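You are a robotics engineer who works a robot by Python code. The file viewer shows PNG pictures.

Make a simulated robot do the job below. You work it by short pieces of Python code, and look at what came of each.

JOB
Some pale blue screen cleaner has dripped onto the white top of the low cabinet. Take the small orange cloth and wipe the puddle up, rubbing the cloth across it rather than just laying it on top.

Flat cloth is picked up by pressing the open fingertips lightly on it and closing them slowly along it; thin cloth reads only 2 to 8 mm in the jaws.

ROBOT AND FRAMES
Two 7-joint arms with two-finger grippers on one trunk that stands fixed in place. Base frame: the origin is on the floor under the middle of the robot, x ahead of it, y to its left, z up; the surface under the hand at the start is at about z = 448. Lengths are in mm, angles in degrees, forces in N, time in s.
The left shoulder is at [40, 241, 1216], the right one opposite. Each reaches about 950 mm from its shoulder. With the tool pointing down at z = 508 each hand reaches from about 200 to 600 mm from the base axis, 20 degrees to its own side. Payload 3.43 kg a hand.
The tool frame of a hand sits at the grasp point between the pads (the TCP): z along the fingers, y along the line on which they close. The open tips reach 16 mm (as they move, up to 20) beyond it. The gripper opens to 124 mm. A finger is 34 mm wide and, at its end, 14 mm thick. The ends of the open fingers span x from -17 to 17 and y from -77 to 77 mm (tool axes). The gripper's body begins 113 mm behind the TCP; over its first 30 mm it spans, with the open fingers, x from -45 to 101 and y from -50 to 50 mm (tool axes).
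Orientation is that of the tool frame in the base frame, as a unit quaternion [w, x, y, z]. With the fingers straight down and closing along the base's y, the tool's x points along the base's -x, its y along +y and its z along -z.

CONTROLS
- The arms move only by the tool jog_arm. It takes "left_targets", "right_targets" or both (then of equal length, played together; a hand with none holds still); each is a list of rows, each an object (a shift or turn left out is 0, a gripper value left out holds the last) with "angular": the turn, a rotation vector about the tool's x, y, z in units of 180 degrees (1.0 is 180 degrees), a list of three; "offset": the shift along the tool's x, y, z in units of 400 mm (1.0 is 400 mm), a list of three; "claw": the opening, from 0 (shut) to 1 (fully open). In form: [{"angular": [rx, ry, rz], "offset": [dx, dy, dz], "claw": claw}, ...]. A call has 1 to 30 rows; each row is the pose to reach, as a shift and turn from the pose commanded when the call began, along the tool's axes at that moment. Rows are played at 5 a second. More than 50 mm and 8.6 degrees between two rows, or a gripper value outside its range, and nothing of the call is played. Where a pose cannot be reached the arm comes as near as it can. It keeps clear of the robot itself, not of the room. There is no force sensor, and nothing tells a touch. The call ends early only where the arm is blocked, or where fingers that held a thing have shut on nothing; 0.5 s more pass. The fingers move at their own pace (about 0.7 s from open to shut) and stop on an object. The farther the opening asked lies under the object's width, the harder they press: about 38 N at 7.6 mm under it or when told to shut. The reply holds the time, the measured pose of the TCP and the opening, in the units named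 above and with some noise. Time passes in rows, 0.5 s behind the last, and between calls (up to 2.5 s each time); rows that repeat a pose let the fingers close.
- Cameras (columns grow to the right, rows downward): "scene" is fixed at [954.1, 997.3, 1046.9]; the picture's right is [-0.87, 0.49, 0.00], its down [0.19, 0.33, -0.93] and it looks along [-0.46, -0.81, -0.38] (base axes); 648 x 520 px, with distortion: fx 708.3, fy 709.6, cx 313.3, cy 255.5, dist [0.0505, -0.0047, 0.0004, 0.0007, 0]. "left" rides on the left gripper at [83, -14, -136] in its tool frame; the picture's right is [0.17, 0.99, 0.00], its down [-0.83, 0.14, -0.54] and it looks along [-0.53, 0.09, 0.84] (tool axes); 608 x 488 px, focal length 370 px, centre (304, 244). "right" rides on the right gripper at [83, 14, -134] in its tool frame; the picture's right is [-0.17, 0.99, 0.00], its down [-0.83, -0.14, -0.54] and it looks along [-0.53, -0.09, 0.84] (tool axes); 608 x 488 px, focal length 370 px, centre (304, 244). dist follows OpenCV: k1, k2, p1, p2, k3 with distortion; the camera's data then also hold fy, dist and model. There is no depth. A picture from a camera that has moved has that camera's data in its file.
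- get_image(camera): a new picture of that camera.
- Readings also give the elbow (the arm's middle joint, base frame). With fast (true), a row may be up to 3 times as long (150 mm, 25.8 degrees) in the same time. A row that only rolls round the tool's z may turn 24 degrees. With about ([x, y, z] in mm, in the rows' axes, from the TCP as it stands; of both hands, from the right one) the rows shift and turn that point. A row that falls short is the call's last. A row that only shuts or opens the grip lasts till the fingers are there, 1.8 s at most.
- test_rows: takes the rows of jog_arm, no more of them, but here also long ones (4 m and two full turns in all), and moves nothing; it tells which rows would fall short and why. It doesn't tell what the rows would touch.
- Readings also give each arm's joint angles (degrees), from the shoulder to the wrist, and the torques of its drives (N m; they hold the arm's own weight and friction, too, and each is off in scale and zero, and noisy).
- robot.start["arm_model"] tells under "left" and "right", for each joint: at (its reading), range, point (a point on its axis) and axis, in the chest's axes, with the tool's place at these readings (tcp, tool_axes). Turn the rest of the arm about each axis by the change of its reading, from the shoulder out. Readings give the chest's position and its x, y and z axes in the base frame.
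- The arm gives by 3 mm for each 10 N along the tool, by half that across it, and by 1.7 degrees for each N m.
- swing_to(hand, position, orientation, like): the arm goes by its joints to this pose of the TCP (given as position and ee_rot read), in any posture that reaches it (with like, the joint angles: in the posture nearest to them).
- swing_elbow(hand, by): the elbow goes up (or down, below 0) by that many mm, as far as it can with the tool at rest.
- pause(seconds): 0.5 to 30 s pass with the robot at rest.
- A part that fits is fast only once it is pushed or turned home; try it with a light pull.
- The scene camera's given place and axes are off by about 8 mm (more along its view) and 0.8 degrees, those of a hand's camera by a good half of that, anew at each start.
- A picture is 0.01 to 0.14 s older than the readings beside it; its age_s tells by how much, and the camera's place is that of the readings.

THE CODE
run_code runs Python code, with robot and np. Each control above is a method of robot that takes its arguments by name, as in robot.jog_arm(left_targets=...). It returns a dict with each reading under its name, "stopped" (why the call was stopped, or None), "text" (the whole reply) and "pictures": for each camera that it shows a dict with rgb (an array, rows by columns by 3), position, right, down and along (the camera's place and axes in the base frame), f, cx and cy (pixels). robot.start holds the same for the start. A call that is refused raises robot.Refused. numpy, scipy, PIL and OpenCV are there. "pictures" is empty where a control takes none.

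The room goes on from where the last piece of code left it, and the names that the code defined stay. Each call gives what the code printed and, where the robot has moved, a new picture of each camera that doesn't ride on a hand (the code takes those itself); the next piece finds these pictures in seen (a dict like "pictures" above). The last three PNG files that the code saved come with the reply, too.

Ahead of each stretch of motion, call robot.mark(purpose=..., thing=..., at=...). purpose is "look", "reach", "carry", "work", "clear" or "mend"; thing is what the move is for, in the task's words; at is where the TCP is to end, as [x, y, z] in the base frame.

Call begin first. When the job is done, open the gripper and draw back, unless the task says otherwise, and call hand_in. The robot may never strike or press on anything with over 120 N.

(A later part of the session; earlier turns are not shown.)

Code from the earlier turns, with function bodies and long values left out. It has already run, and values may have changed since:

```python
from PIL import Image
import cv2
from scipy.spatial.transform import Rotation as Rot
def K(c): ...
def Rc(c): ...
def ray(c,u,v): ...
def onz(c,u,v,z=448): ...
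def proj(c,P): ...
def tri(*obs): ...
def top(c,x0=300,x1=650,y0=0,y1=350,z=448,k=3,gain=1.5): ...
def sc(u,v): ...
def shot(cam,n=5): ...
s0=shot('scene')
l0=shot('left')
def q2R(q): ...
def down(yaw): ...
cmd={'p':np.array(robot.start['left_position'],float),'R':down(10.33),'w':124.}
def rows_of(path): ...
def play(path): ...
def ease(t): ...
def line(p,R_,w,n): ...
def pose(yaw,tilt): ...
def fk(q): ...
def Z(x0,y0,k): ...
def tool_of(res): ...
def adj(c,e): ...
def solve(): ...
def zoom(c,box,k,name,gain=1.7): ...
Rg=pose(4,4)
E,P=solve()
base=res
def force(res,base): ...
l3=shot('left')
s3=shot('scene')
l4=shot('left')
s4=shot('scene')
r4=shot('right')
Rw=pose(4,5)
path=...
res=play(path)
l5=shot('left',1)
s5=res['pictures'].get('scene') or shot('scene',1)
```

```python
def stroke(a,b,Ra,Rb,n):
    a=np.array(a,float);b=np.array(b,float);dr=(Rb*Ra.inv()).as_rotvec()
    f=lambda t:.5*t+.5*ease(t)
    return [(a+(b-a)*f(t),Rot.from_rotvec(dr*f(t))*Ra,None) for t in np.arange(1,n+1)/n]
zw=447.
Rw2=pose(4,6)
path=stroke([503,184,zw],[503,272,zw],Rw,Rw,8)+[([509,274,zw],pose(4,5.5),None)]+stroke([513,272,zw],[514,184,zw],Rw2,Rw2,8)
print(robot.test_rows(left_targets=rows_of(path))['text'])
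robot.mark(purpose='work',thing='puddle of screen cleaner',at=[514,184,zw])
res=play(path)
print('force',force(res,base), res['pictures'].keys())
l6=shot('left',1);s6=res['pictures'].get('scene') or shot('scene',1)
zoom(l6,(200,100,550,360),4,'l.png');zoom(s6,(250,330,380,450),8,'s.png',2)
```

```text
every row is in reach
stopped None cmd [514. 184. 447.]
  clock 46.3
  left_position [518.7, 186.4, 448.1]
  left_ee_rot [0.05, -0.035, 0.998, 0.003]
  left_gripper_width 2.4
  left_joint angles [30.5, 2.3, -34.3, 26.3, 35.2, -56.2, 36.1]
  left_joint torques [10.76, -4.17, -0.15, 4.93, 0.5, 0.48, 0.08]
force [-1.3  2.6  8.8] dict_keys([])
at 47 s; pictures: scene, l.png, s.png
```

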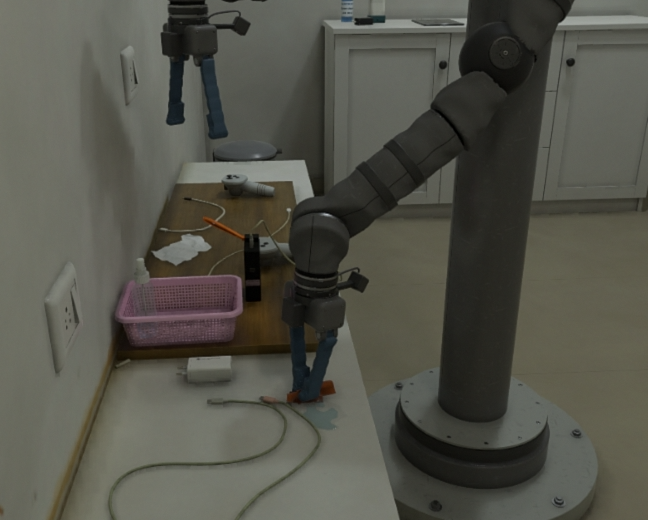

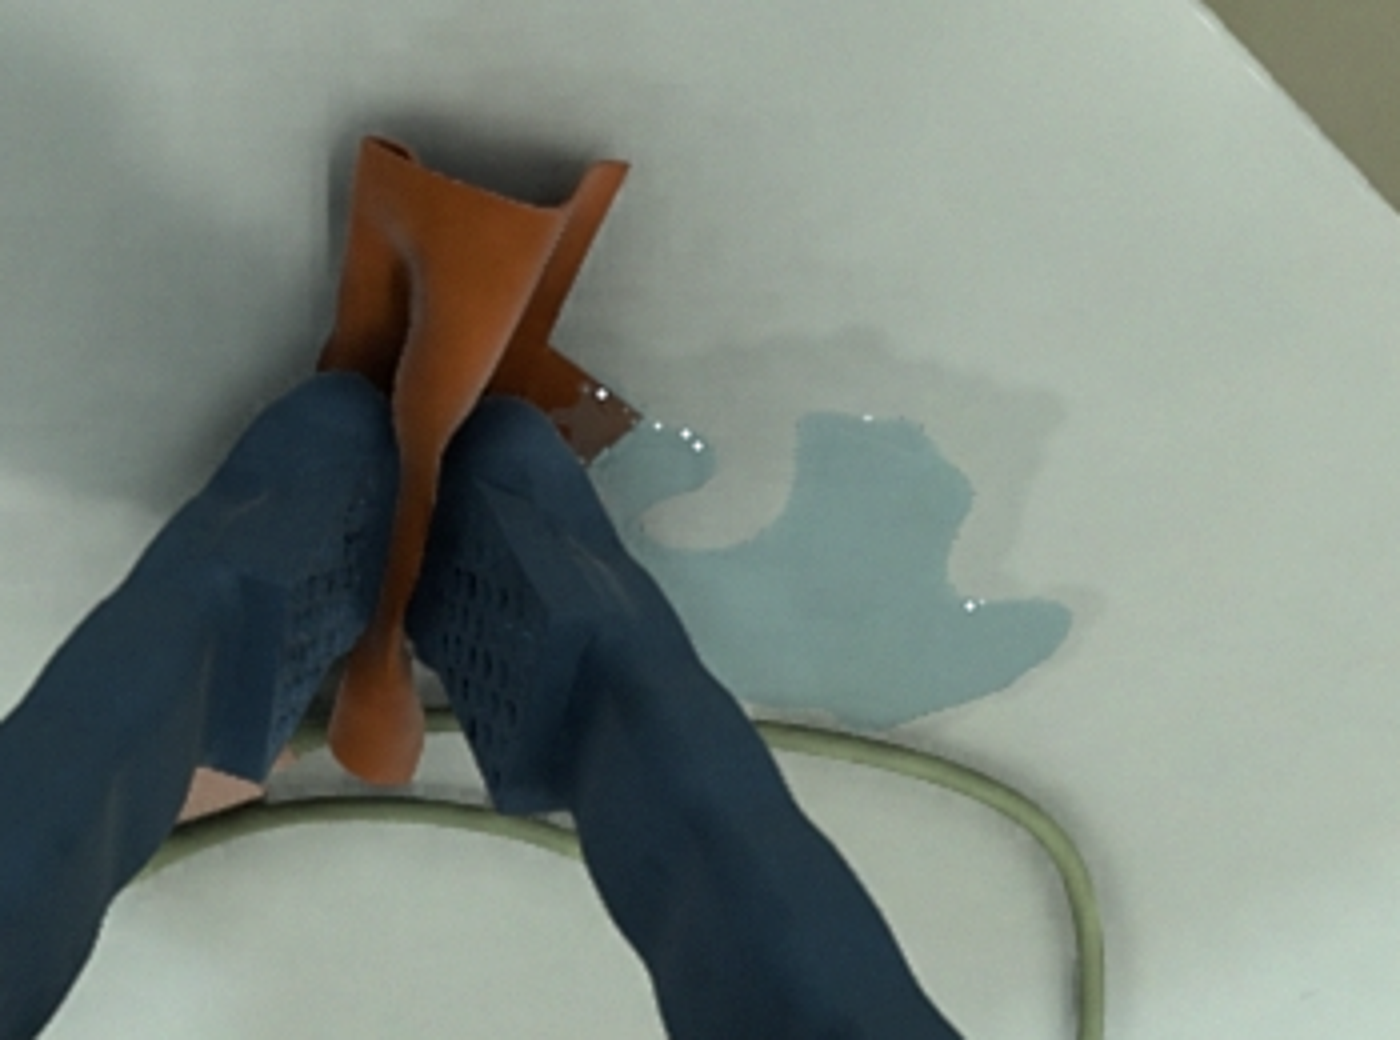

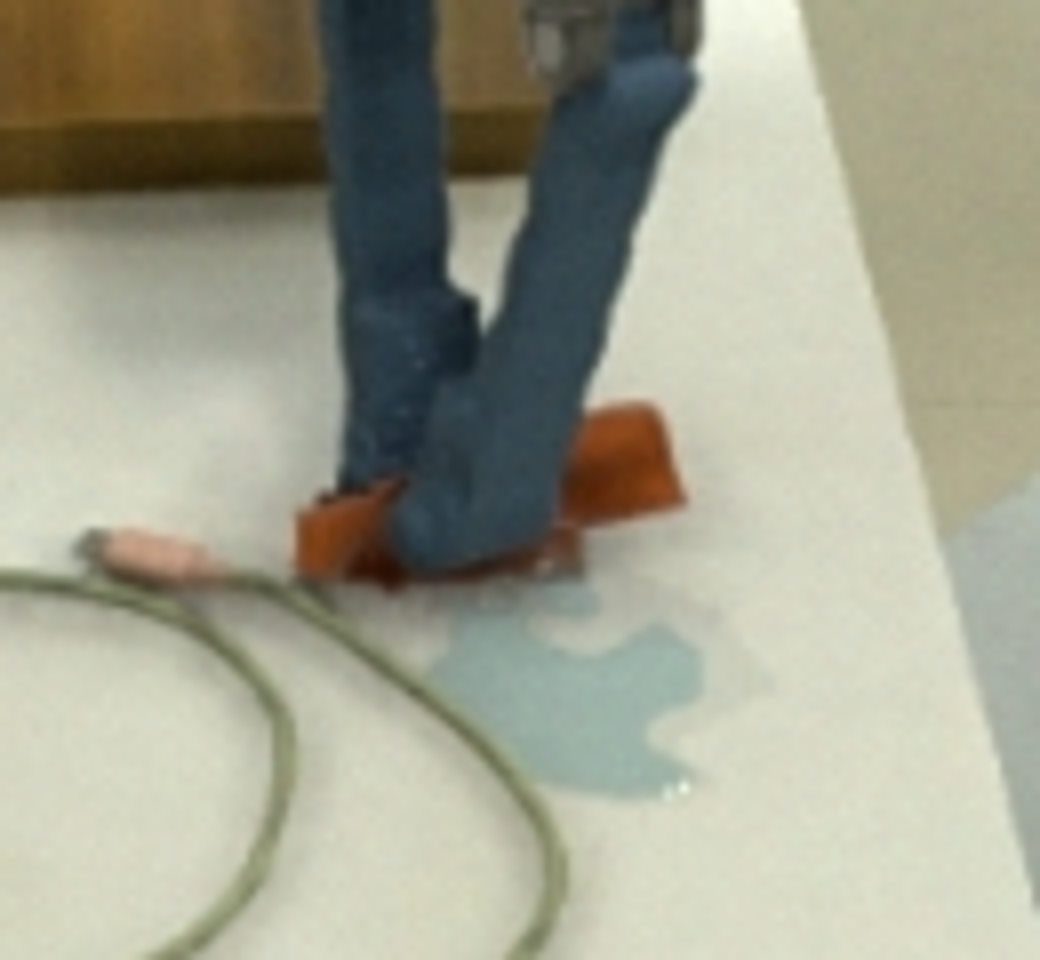

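```python
B_=dict(x0=440,x1=590,y0=140,y1=320,k=6)
Image.fromarray(top(adj(l6,E['l']),z=428.7,gain=1.8,**B_)).save('tl.png')
Image.fromarray(top(adj(s6,E['s']),z=428.7,gain=1.9,**B_)).save('ts.png')
Image.fromarray(top(adj(l0,E['l']),z=428.7,gain=1.8,**B_)).save('tr.png')
```

```text
at 47 s; pictures: tl.png, ts.png, tr.png
```

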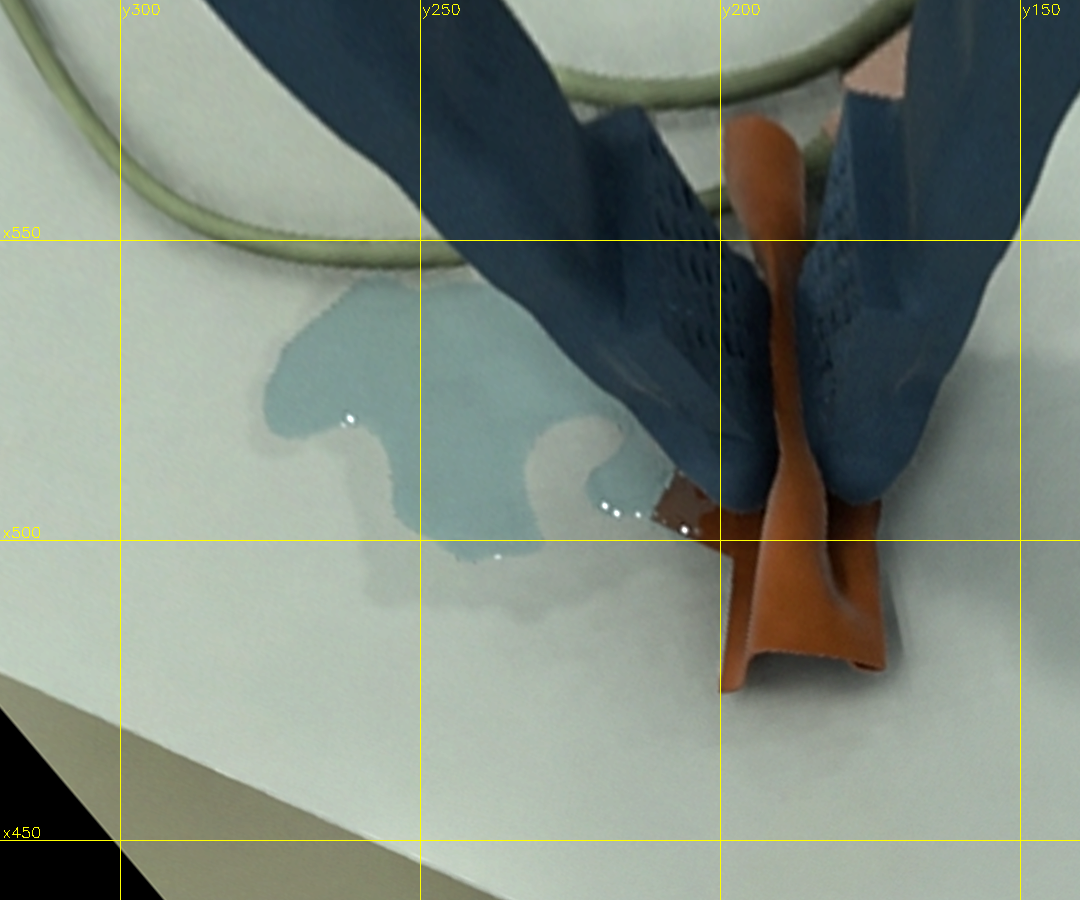

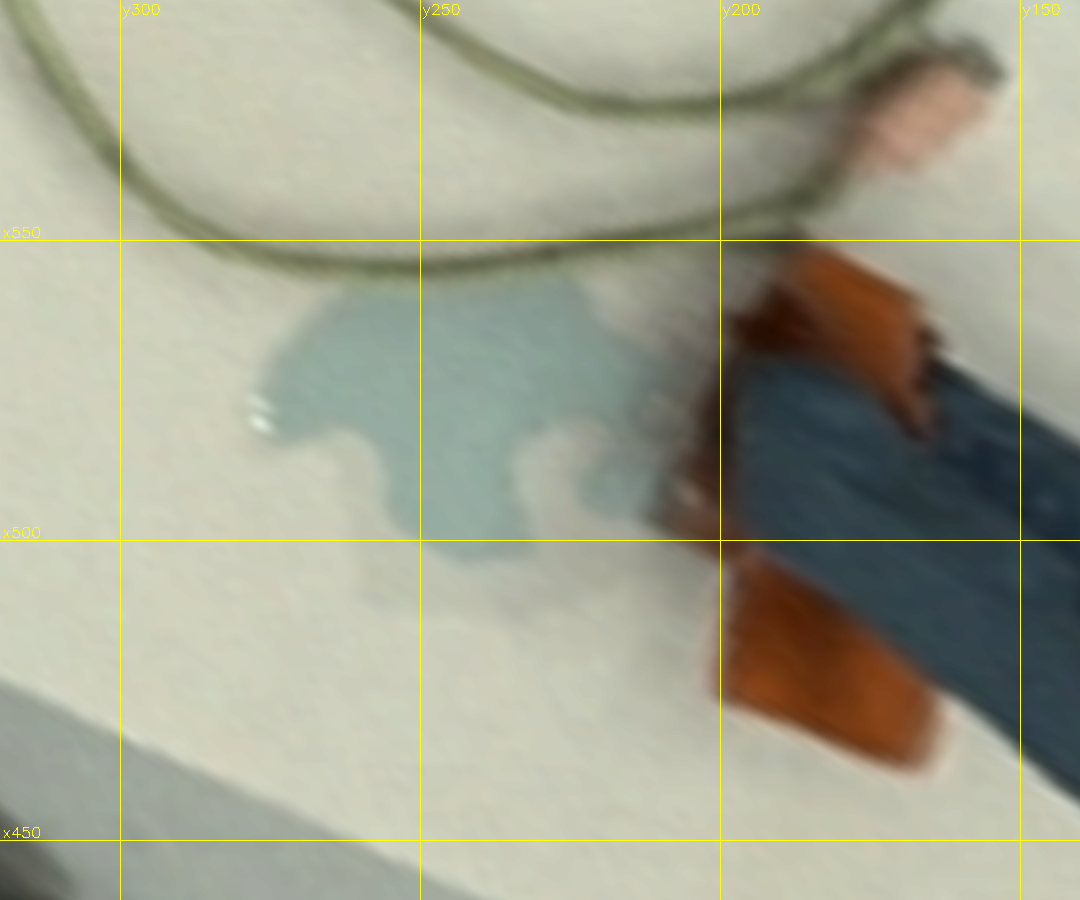

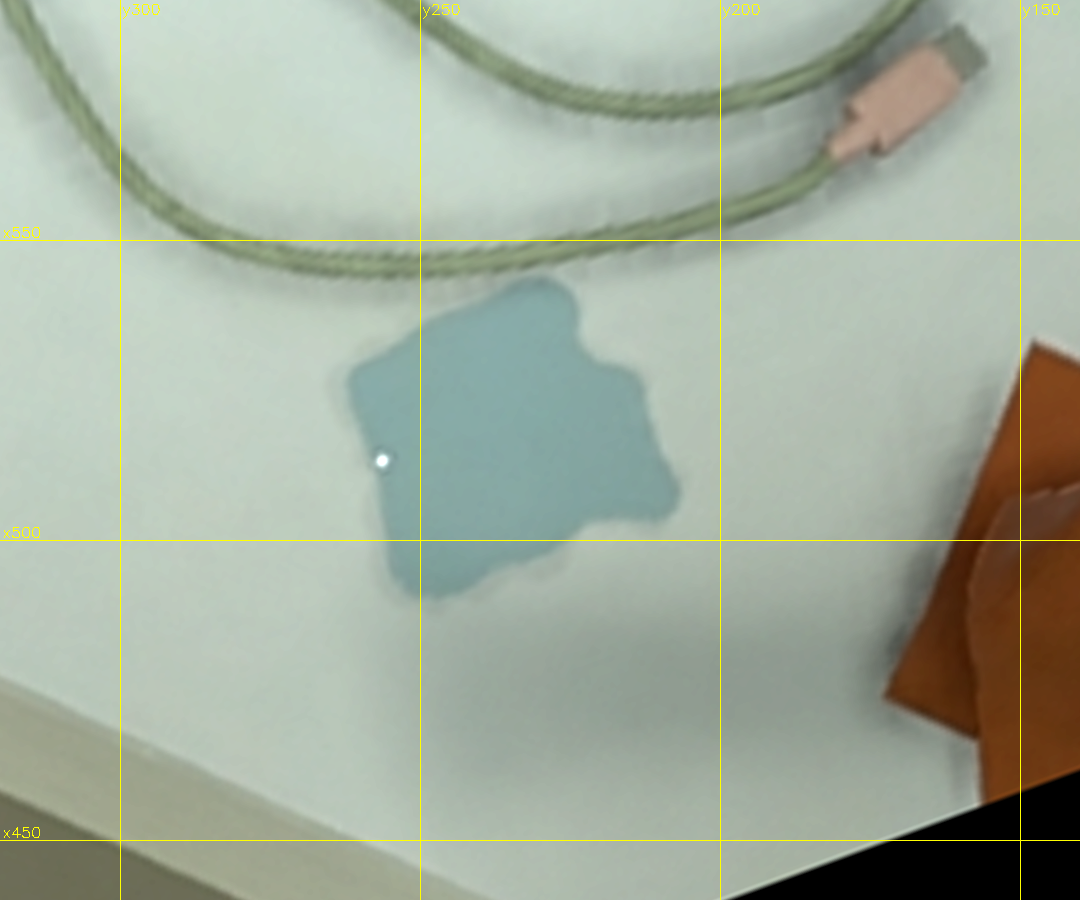

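```python
Rw3=pose(4,7)
robot.mark(purpose='work',thing='puddle of screen cleaner',at=[516,272,zw])
res=play(stroke(cmd['p'],[518,232,zw],cmd['R'],Rw3,10)[:-1]+[(np.array([518,232,zw])+t*np.array([-2,40,0]),Rw3,None) for t in np.arange(0,11)/10])
print('force',force(res,base))
l7=shot('left',1)
robot.mark(purpose='work',thing='puddle of screen cleaner',at=[510,186,zw])
res=play(stroke(cmd['p'],[510,186,zw],cmd['R'],Rw2,20))
print('force',force(res,base))
l8=shot('left',1);s8=shot('scene',1)
Image.fromarray(top(adj(l7,E['l']),z=428.7,gain=1.8,**B_)).save('tr.png')
Image.fromarray(top(adj(l8,E['l']),z=428.7,gain=1.8,**B_)).save('tl.png')
Image.fromarray(top(adj(s8,E['s']),z=428.7,gain=1.9,**B_)).save('ts.png')
```

```text
stopped None cmd [516. 272. 447.]
  clock 52.0
  left_position [519.1, 270.5, 449.2]
  left_ee_rot [0.063, -0.035, 0.997, 0.001]
  left_gripper_width 2.4
  left_joint angles [27.8, 10.1, -30.8, 31.3, 40.0, -55.6, 27.7]
  left_joint torques [12.32, 4.84, 0.73, 4.19, -0.59, -0.06, -0.04]
force [-4.4 -7.7  9.3]
stopped None cmd [510. 186. 447.]
  clock 56.3
  left_position [512.8, 186.7, 448.9]
  left_ee_rot [0.054, -0.034, 0.998, 0.001]
  left_gripper_width 2.4
  left_joint angles [28.2, 3.3, -32.6, 30.7, 34.0, -58.2, 37.0]
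  left_joint torques [11.01, -2.7, -0.41, 5.75, 0.25, 0.2, 0.12]
force [-1.8  1.3  8.2]
at 57 s; pictures: scene, tr.png, tl.png, ts.png
```

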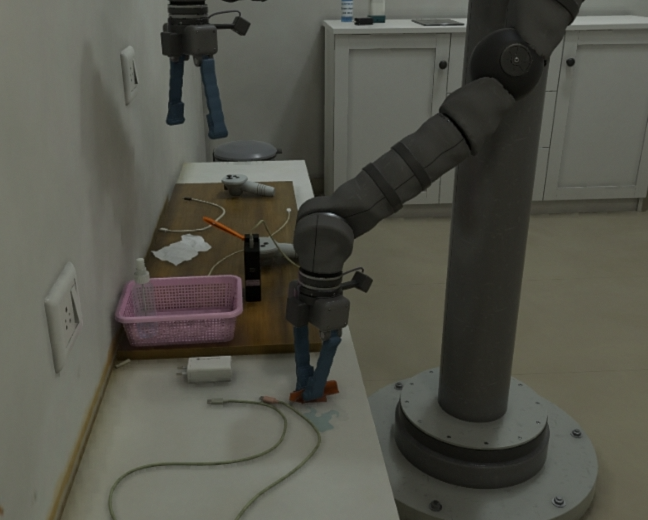

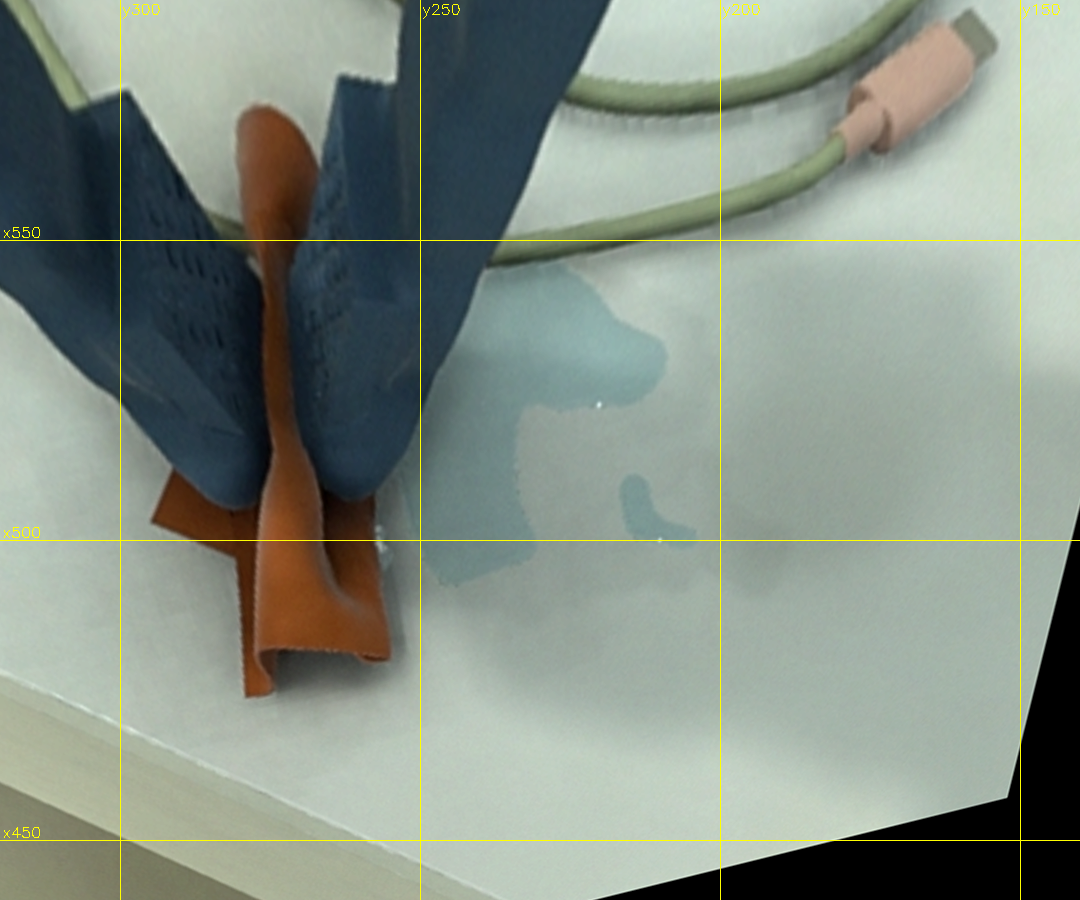

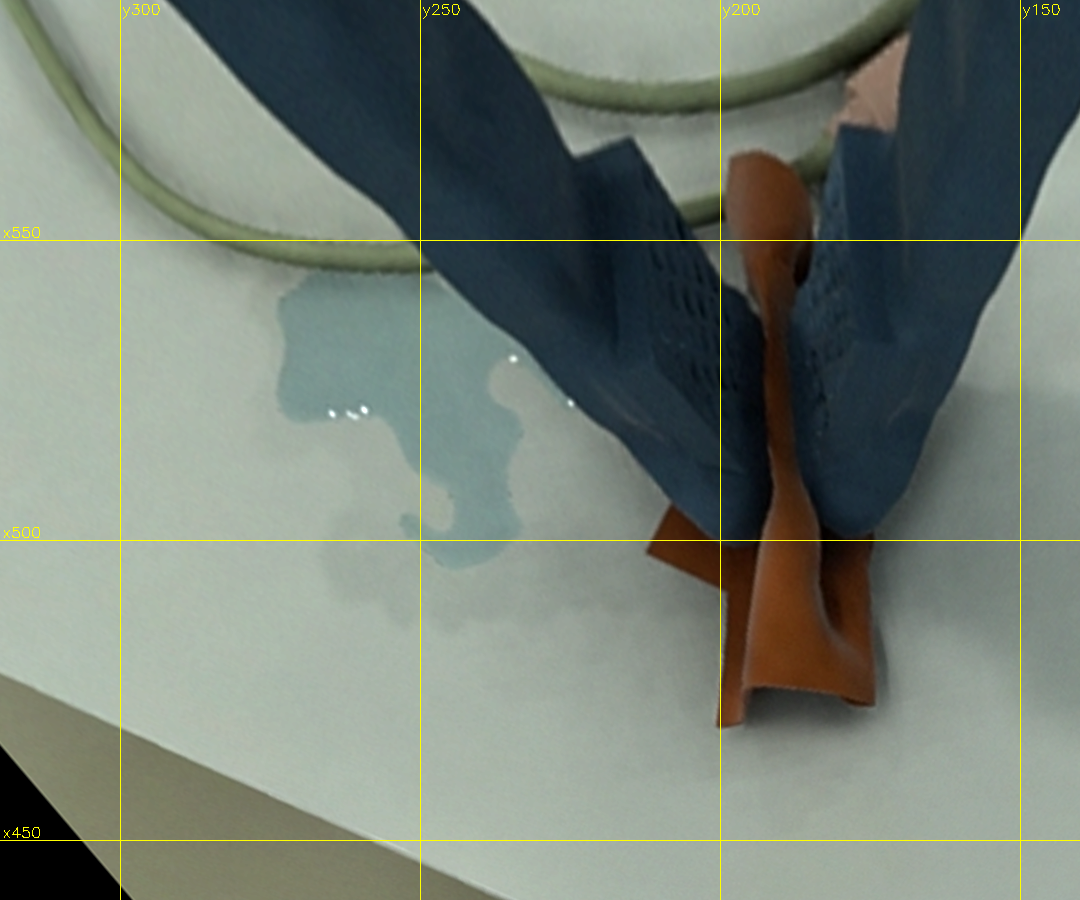

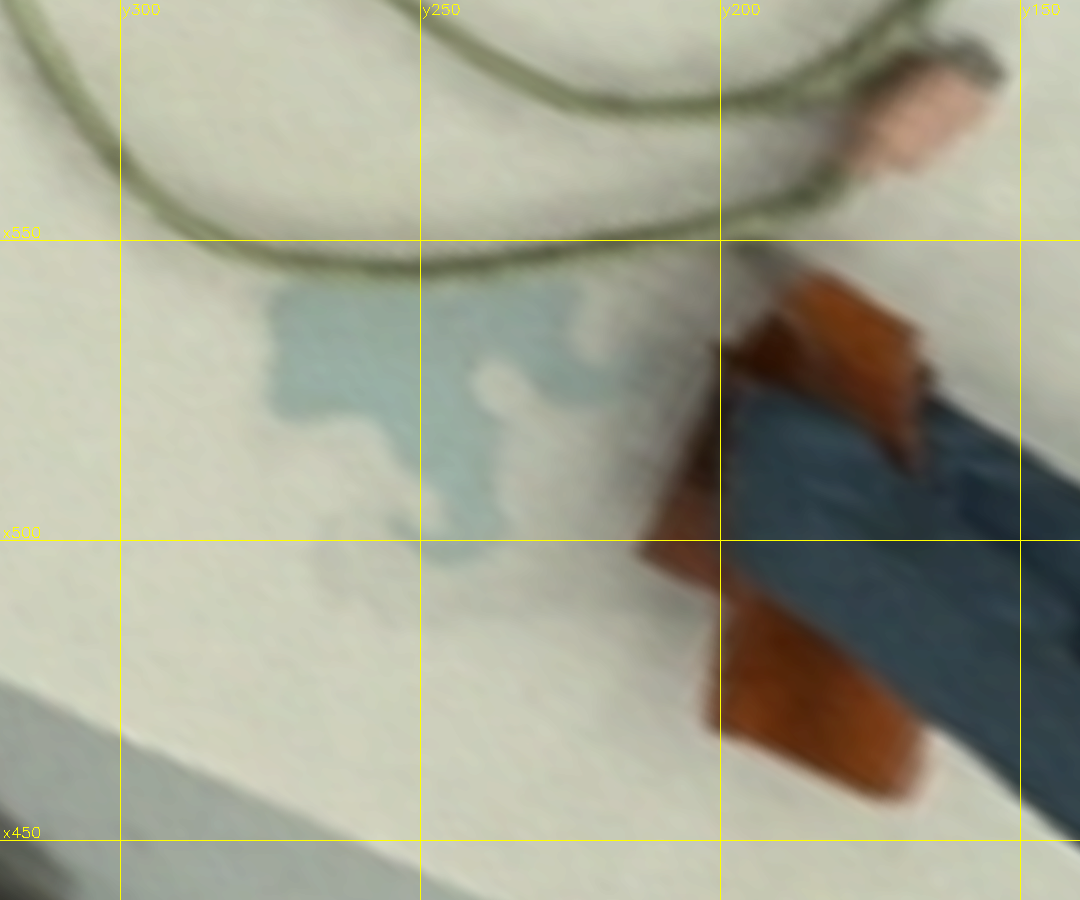

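```python
def wet(c,cam):
    xs=np.arange(545,480,-.5);ys=np.arange(295,195,-.5)
    X,Y=np.meshgrid(xs,ys,indexing='ij')
    uv=proj(adj(c,E[cam]),np.stack([X,Y,X*0+428.7],-1)).reshape(X.shape+(2,)).astype(np.float32)
    im=cv2.GaussianBlur(cv2.remap(c['rgb'].astype(np.float32),uv[...,0],uv[...,1],cv2.INTER_LINEAR),(0,0),1.5)
    d=np.log(im[...,2]+1)-np.log(im[...,0]+1);d-=np.median(d[60:,:20])
    m=d>.06
    return round(m.sum()/4),round(float(d[m].sum()/4),1),round(float(np.median(d[m])),3) if m.any() else 0
for c in (s0,s4,s5,s6,s8): print(wet(c,'s'))
for yaw in (-86,94):
  for tilt in (8,9,10):
    Rt=Rot.from_euler('y',-tilt,degrees=True)*down(yaw)
    print(yaw,tilt,robot.test_rows(left_targets=rows_of(line([525,215,447],Rt,None,18)+[([531,215,446],Rt,None),([531,275,446],Rt,None)]))['text'])
r8=shot('right',1);zoom(r8,(488,0,608,140),7,'r.png');zoom(seen['scene'],(275,370,355,440),14,'s.png',2)
```

```text
(2035, 343.5, 0.19)
(2052, 335.4, 0.184)
(2069, 330.3, 0.177)
(2128, 286.1, 0.148)
(1581, 198.3, 0.131)
-86 8 every row is in reach
-86 9 every row is in reach
-86 10 every row is in reach
94 8 every row is in reach
94 9 every row is in reach
94 10 every row is in reach
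at 62 s; pictures: scene, r.png, s.png
```

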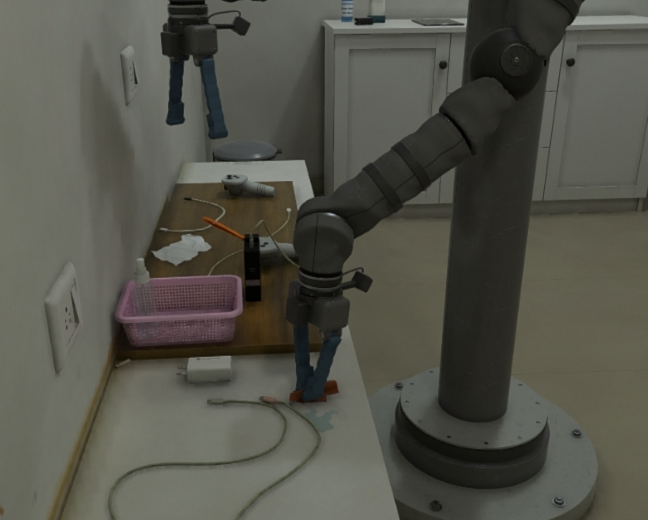

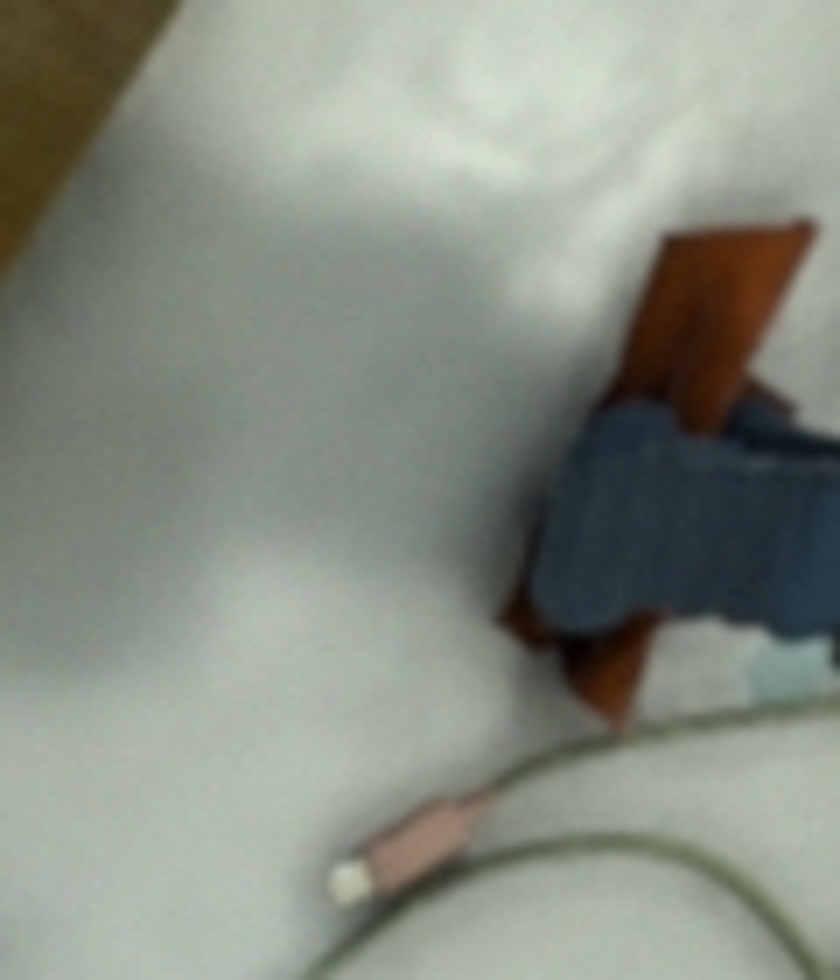

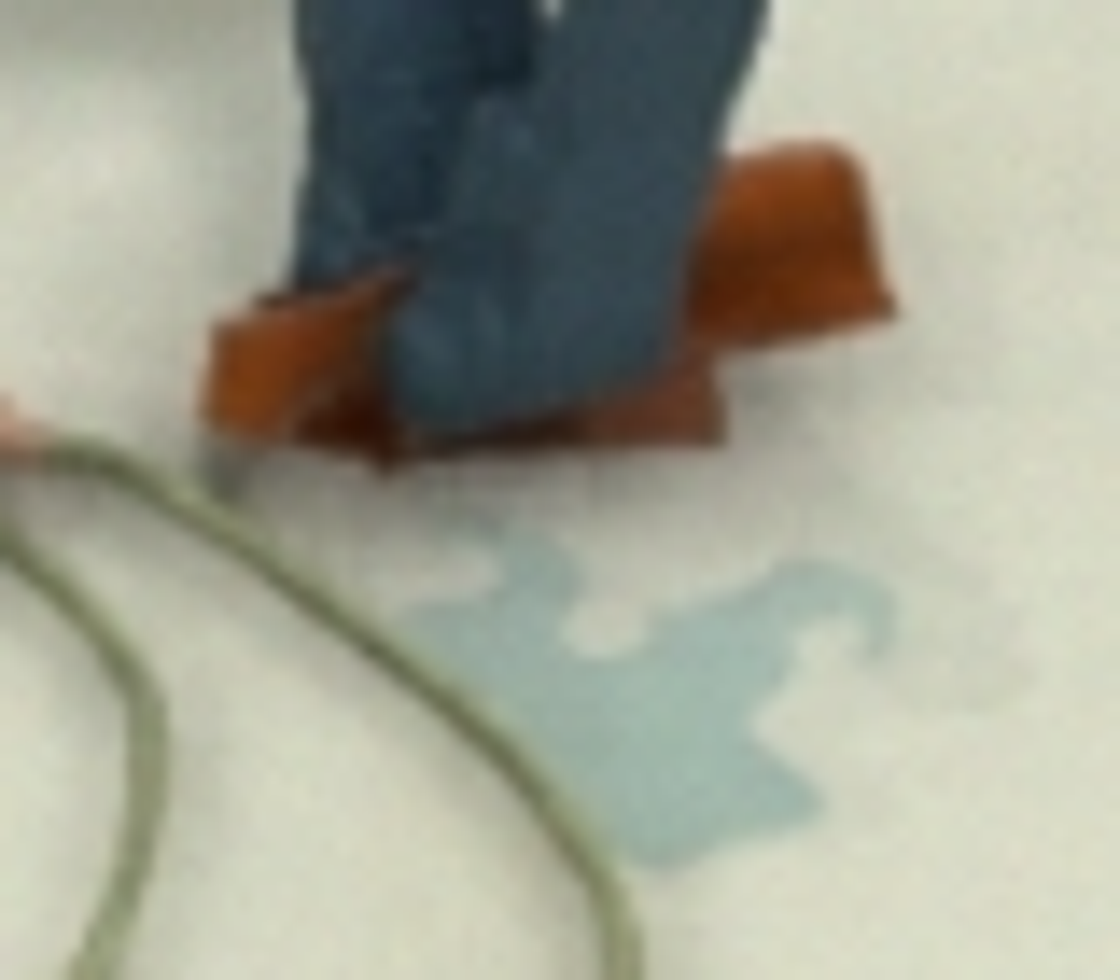

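```python
def pose2(yaw,tilt): return Rot.from_euler('y',-tilt,degrees=True)*down(yaw)
Rp=pose2(100,7.5)
path=stroke(cmd['p'],[506,250,447.5],cmd['R'],pose2(100,6),16)+stroke([506,250,447.5],[517,262,zw],pose2(100,6),Rp,4)+stroke([517,262,zw],[521,222,zw],Rp,Rp,10)
print(robot.test_rows(left_targets=rows_of(path))['text'])
robot.mark(purpose='work',thing='puddle of screen cleaner',at=[521,222,zw])
res=play(path)
print('force',force(res,base))
def look():
    global ll,ss
    ll=shot('left',1);ss=shot('scene',1)
    Image.fromarray(top(adj(ll,E['l']),z=428.7,gain=1.8,**B_)).save('tl.png')
    Image.fromarray(top(adj(ss,E['s']),z=428.7,gain=1.9,**B_)).save('ts.png')
    zoom(ss,(250,340,370,450),8,'s.png',2)
    print(wet(ss,'s'))
look()
```

```text
every row is in reach
stopped None cmd [521. 222. 447.]
  clock 68.7
  left_position [524.1, 223.3, 449.3]
  left_ee_rot [-0.042, 0.764, -0.643, 0.046]
  left_gripper_width 2.4
  left_joint angles [27.6, 1.5, -12.9, 28.5, 22.5, -56.4, 121.6]
  left_joint torques [12.62, -2.13, -0.88, 5.68, 0.24, 0.53, 0.11]
force [-3.6  0.7  8.3]
(1958, 724.9, 0.44)
at 69 s; pictures: scene, tl.png, ts.png, s.png
```

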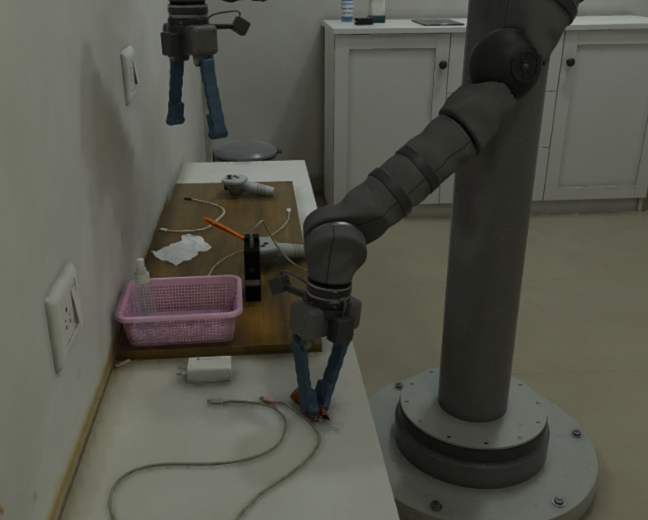

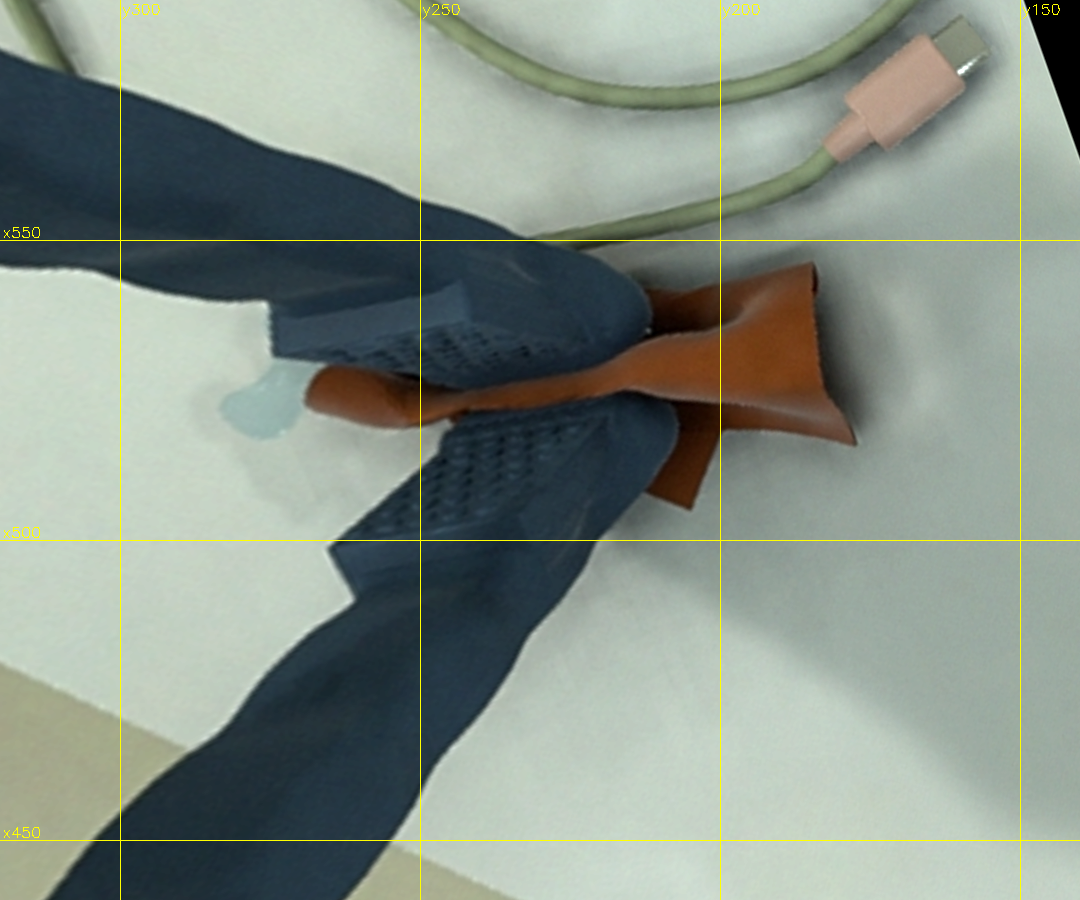

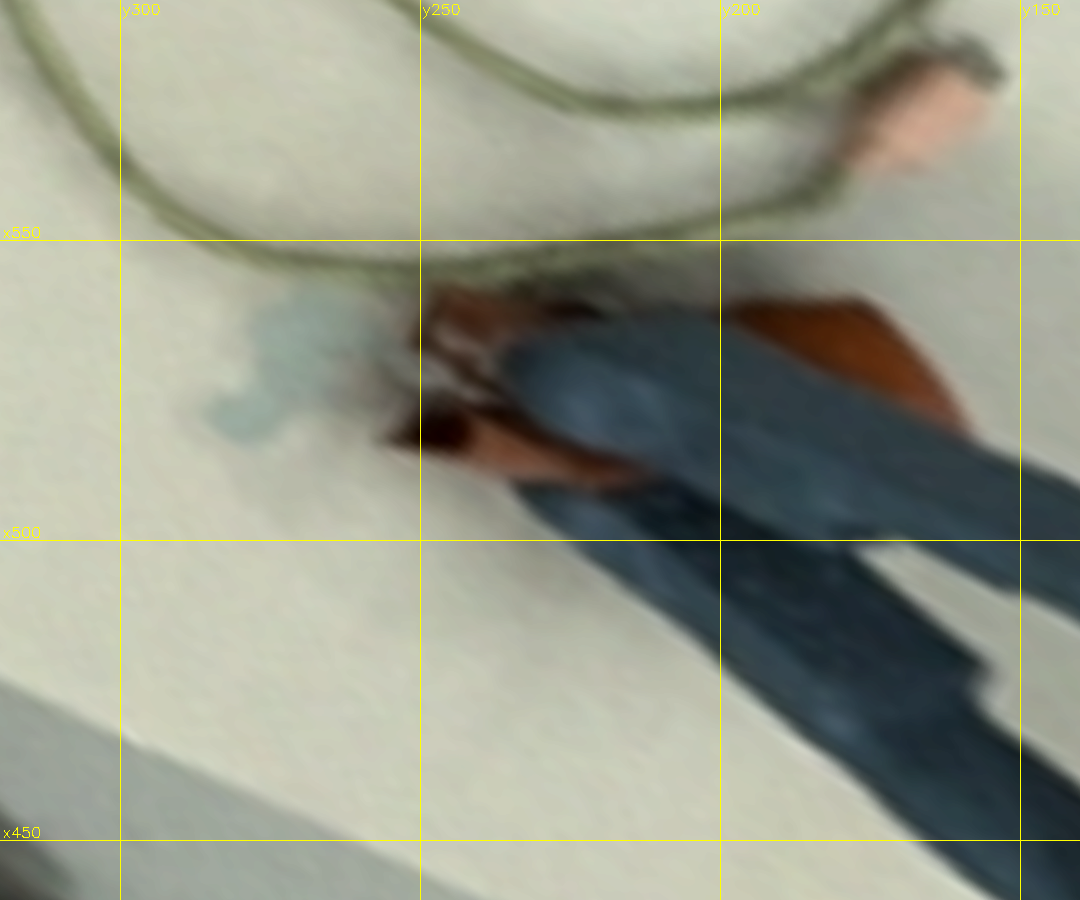

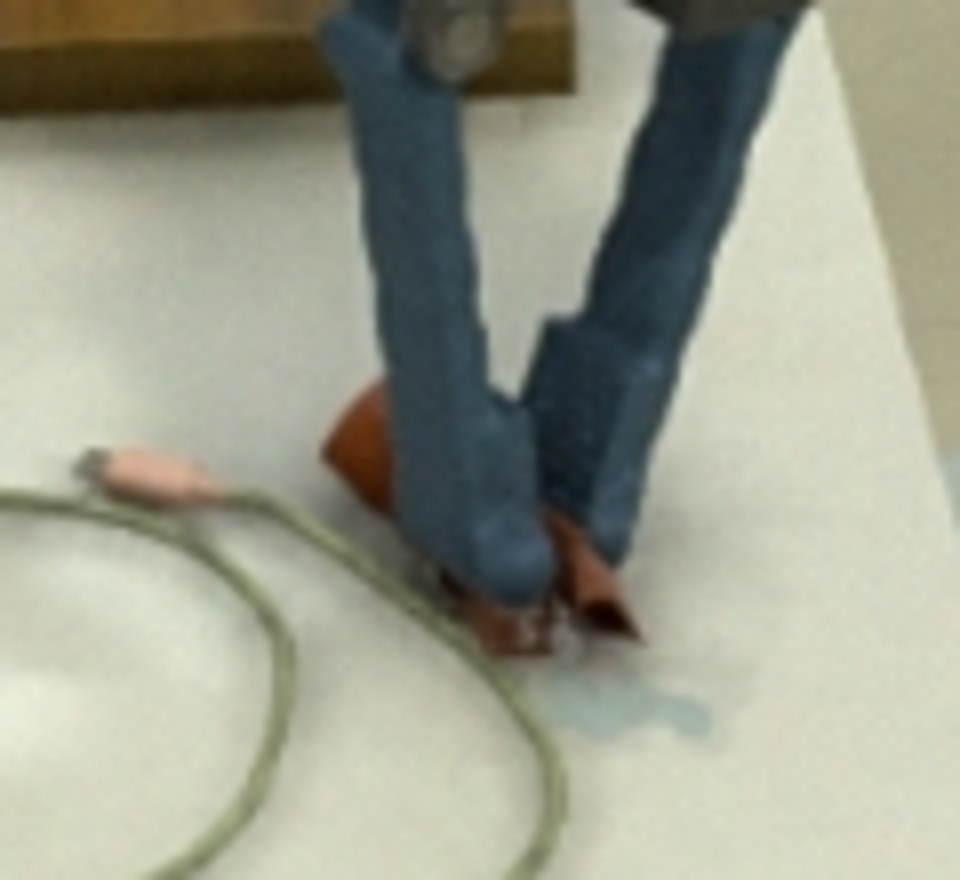

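```python
def poly(pts,R_,n):
    pts=np.array(pts,float);d=np.r_[0,np.cumsum(np.linalg.norm(np.diff(pts,axis=0),axis=1))]
    return [(np.array([np.interp(t*d[-1],d,pts[:,i]) for i in range(3)]),R_,None) for t in np.arange(1,n+1)/n]
path=poly([cmd['p'],[522,255,zw],[523,286,zw]],Rp,12)+poly([[523,286,zw],[523,250,zw],[525,222,zw],[522,200,zw],[518,186,zw]],Rp,18)
print(robot.test_rows(left_targets=rows_of(path))['text'])
robot.mark(purpose='work',thing='puddle of screen cleaner',at=[518,186,zw])
res=play(path)
print('force',force(res,base))
look()
```

```text
every row is in reach
stopped None cmd [518. 186. 447.]
  clock 75.1
  left_position [520.4, 186.5, 448.5]
  left_ee_rot [-0.042, 0.764, -0.642, 0.048]
  left_gripper_width 2.4
  left_joint angles [27.3, -0.5, -17.4, 29.3, 22.1, -56.9, 127.0]
  left_joint torques [12.14, -2.18, -0.69, 6.54, 0.19, 0.08, 0.07]
force [-0.7  0.8  3.7]
(696, 74.9, 0.108)
at 75 s; pictures: scene, tl.png, ts.png, s.png
```

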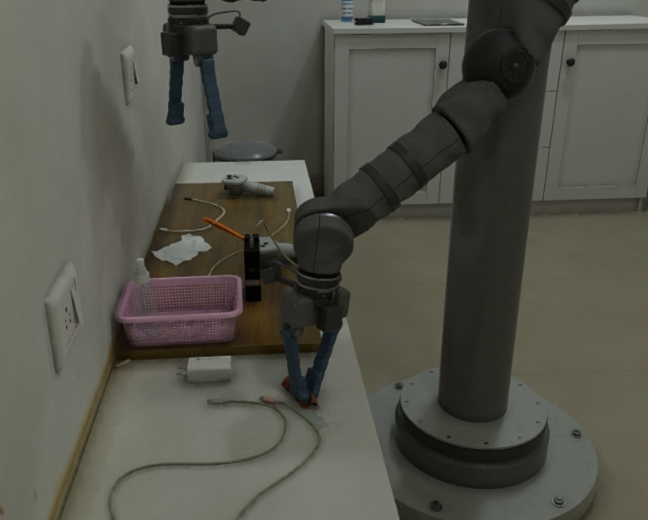

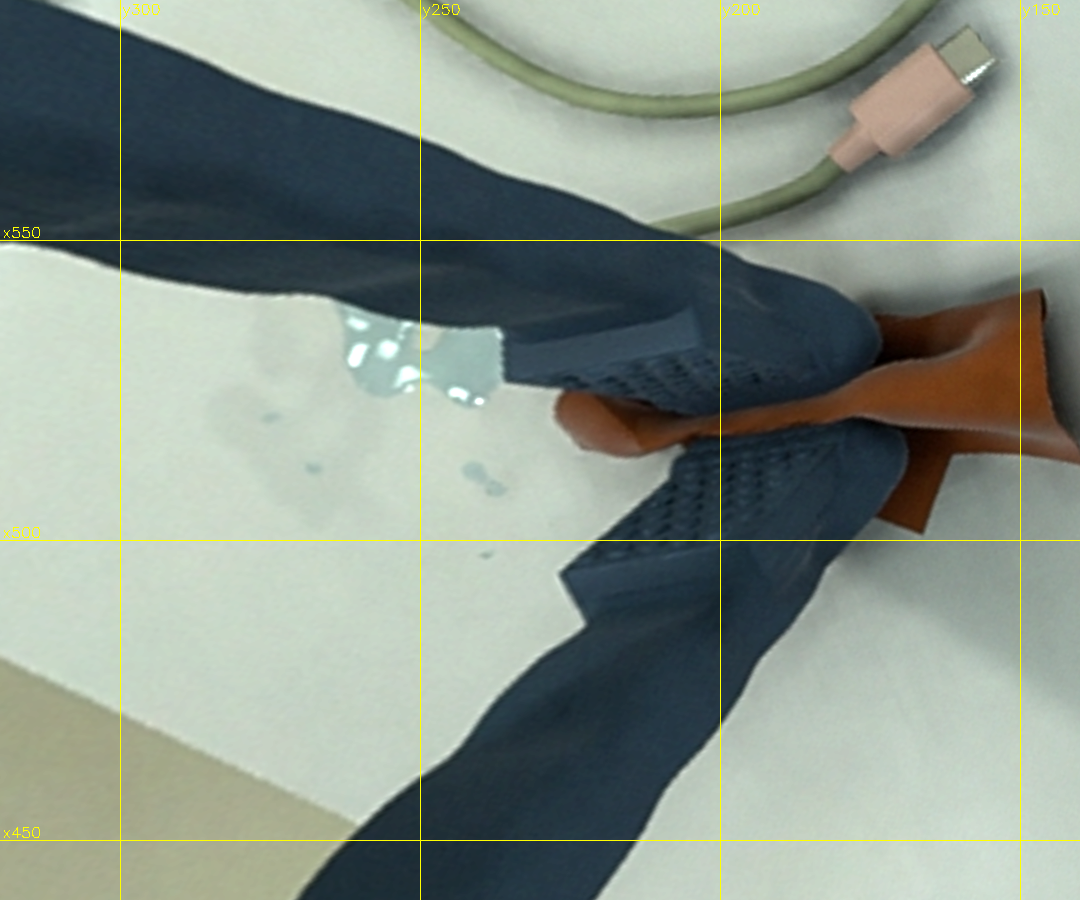

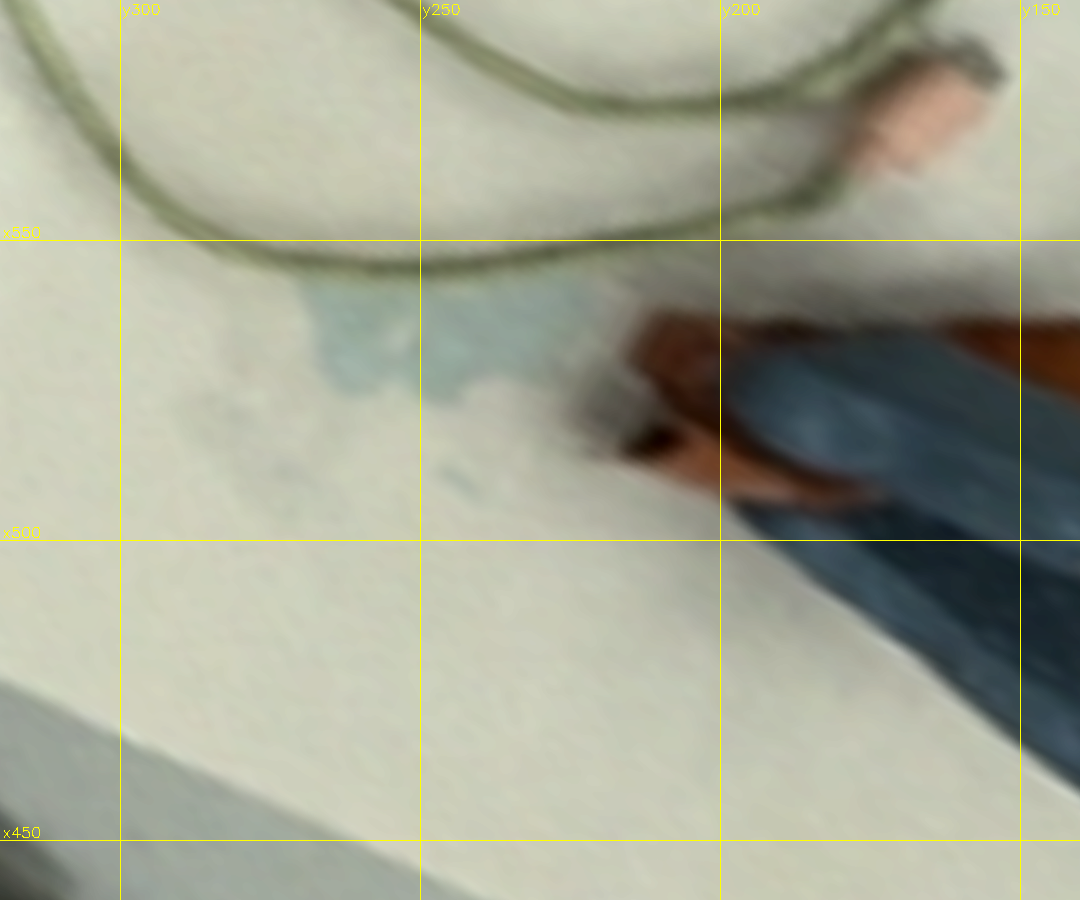

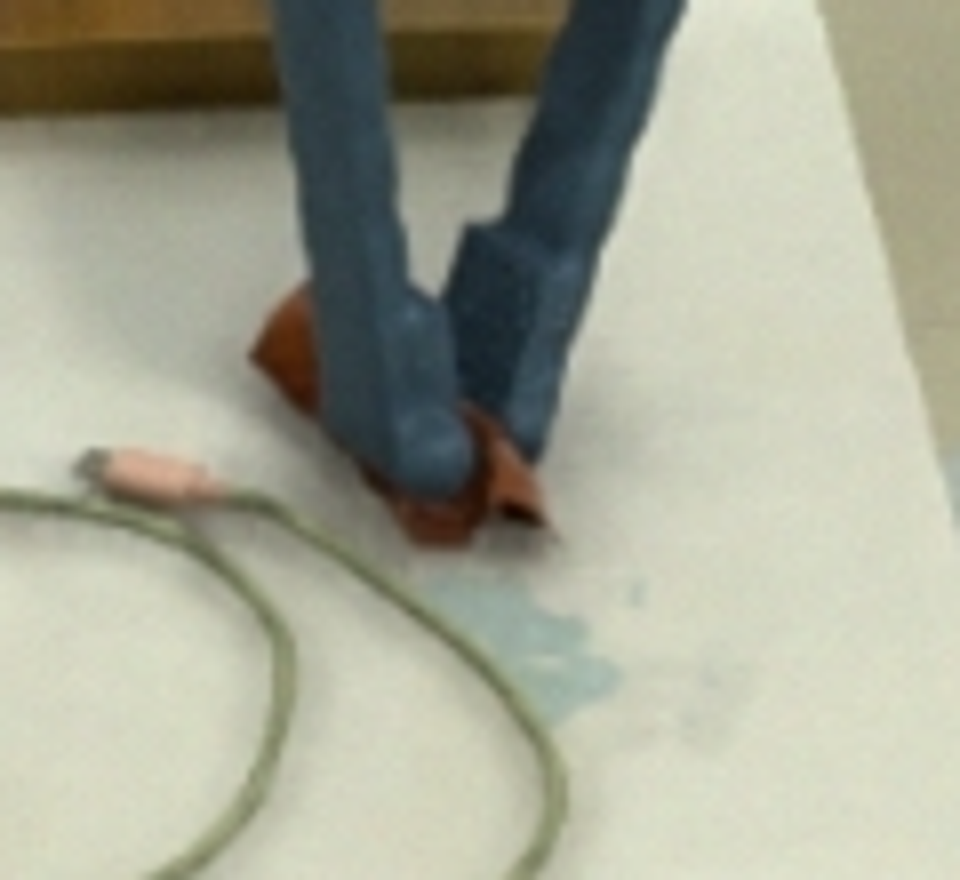

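```python
Rq=pose2(100,8);zw=446.3
robot.mark(purpose='work',thing='puddle of screen cleaner',at=[518,186,zw])
path=stroke(cmd['p'],[528,222,zw],cmd['R'],Rq,5)+poly([[528,222,zw],[527,272,zw],[529,222,zw]],Rq,24)
print(robot.test_rows(left_targets=rows_of(path))['text'])
res=play(path);print('force',force(res,base))
if res['stopped'] is None:
    path=poly([[529,222,zw],[528,272,zw],[529,222,zw]],Rq,24)+stroke([529,222,zw],[518,186,447],Rq,Rp,5)
    res=play(path);print('force',force(res,base))
look()
```

```text
every row is in reach
stopped None cmd [529.  222.  446.3]
  clock 81.3
  left_position [532.2, 225.5, 449.2]
  left_ee_rot [-0.046, 0.762, -0.643, 0.051]
  left_gripper_width 1.8
  left_joint angles [30.6, 1.4, -15.2, 23.0, 23.7, -52.7, 120.2]
  left_joint torques [10.29, -3.03, -0.55, 5.15, 0.51, 0.25, 0.11]
force [-0.5  1.6  7.5]
stopped None cmd [518. 186. 447.]
  clock 87.8
  left_position [520.0, 186.3, 448.6]
  left_ee_rot [-0.045, 0.764, -0.642, 0.053]
  left_gripper_width 2.2
  left_joint angles [26.3, -1.0, -14.6, 30.6, 20.0, -57.0, 126.0]
  left_joint torques [11.8, -2.34, -0.65, 6.74, 0.08, 0.02, 0.1]
force [-0.4  1.   3.6]
(195, 20.7, 0.109)
at 89 s; pictures: scene, tl.png, ts.png, s.png
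```

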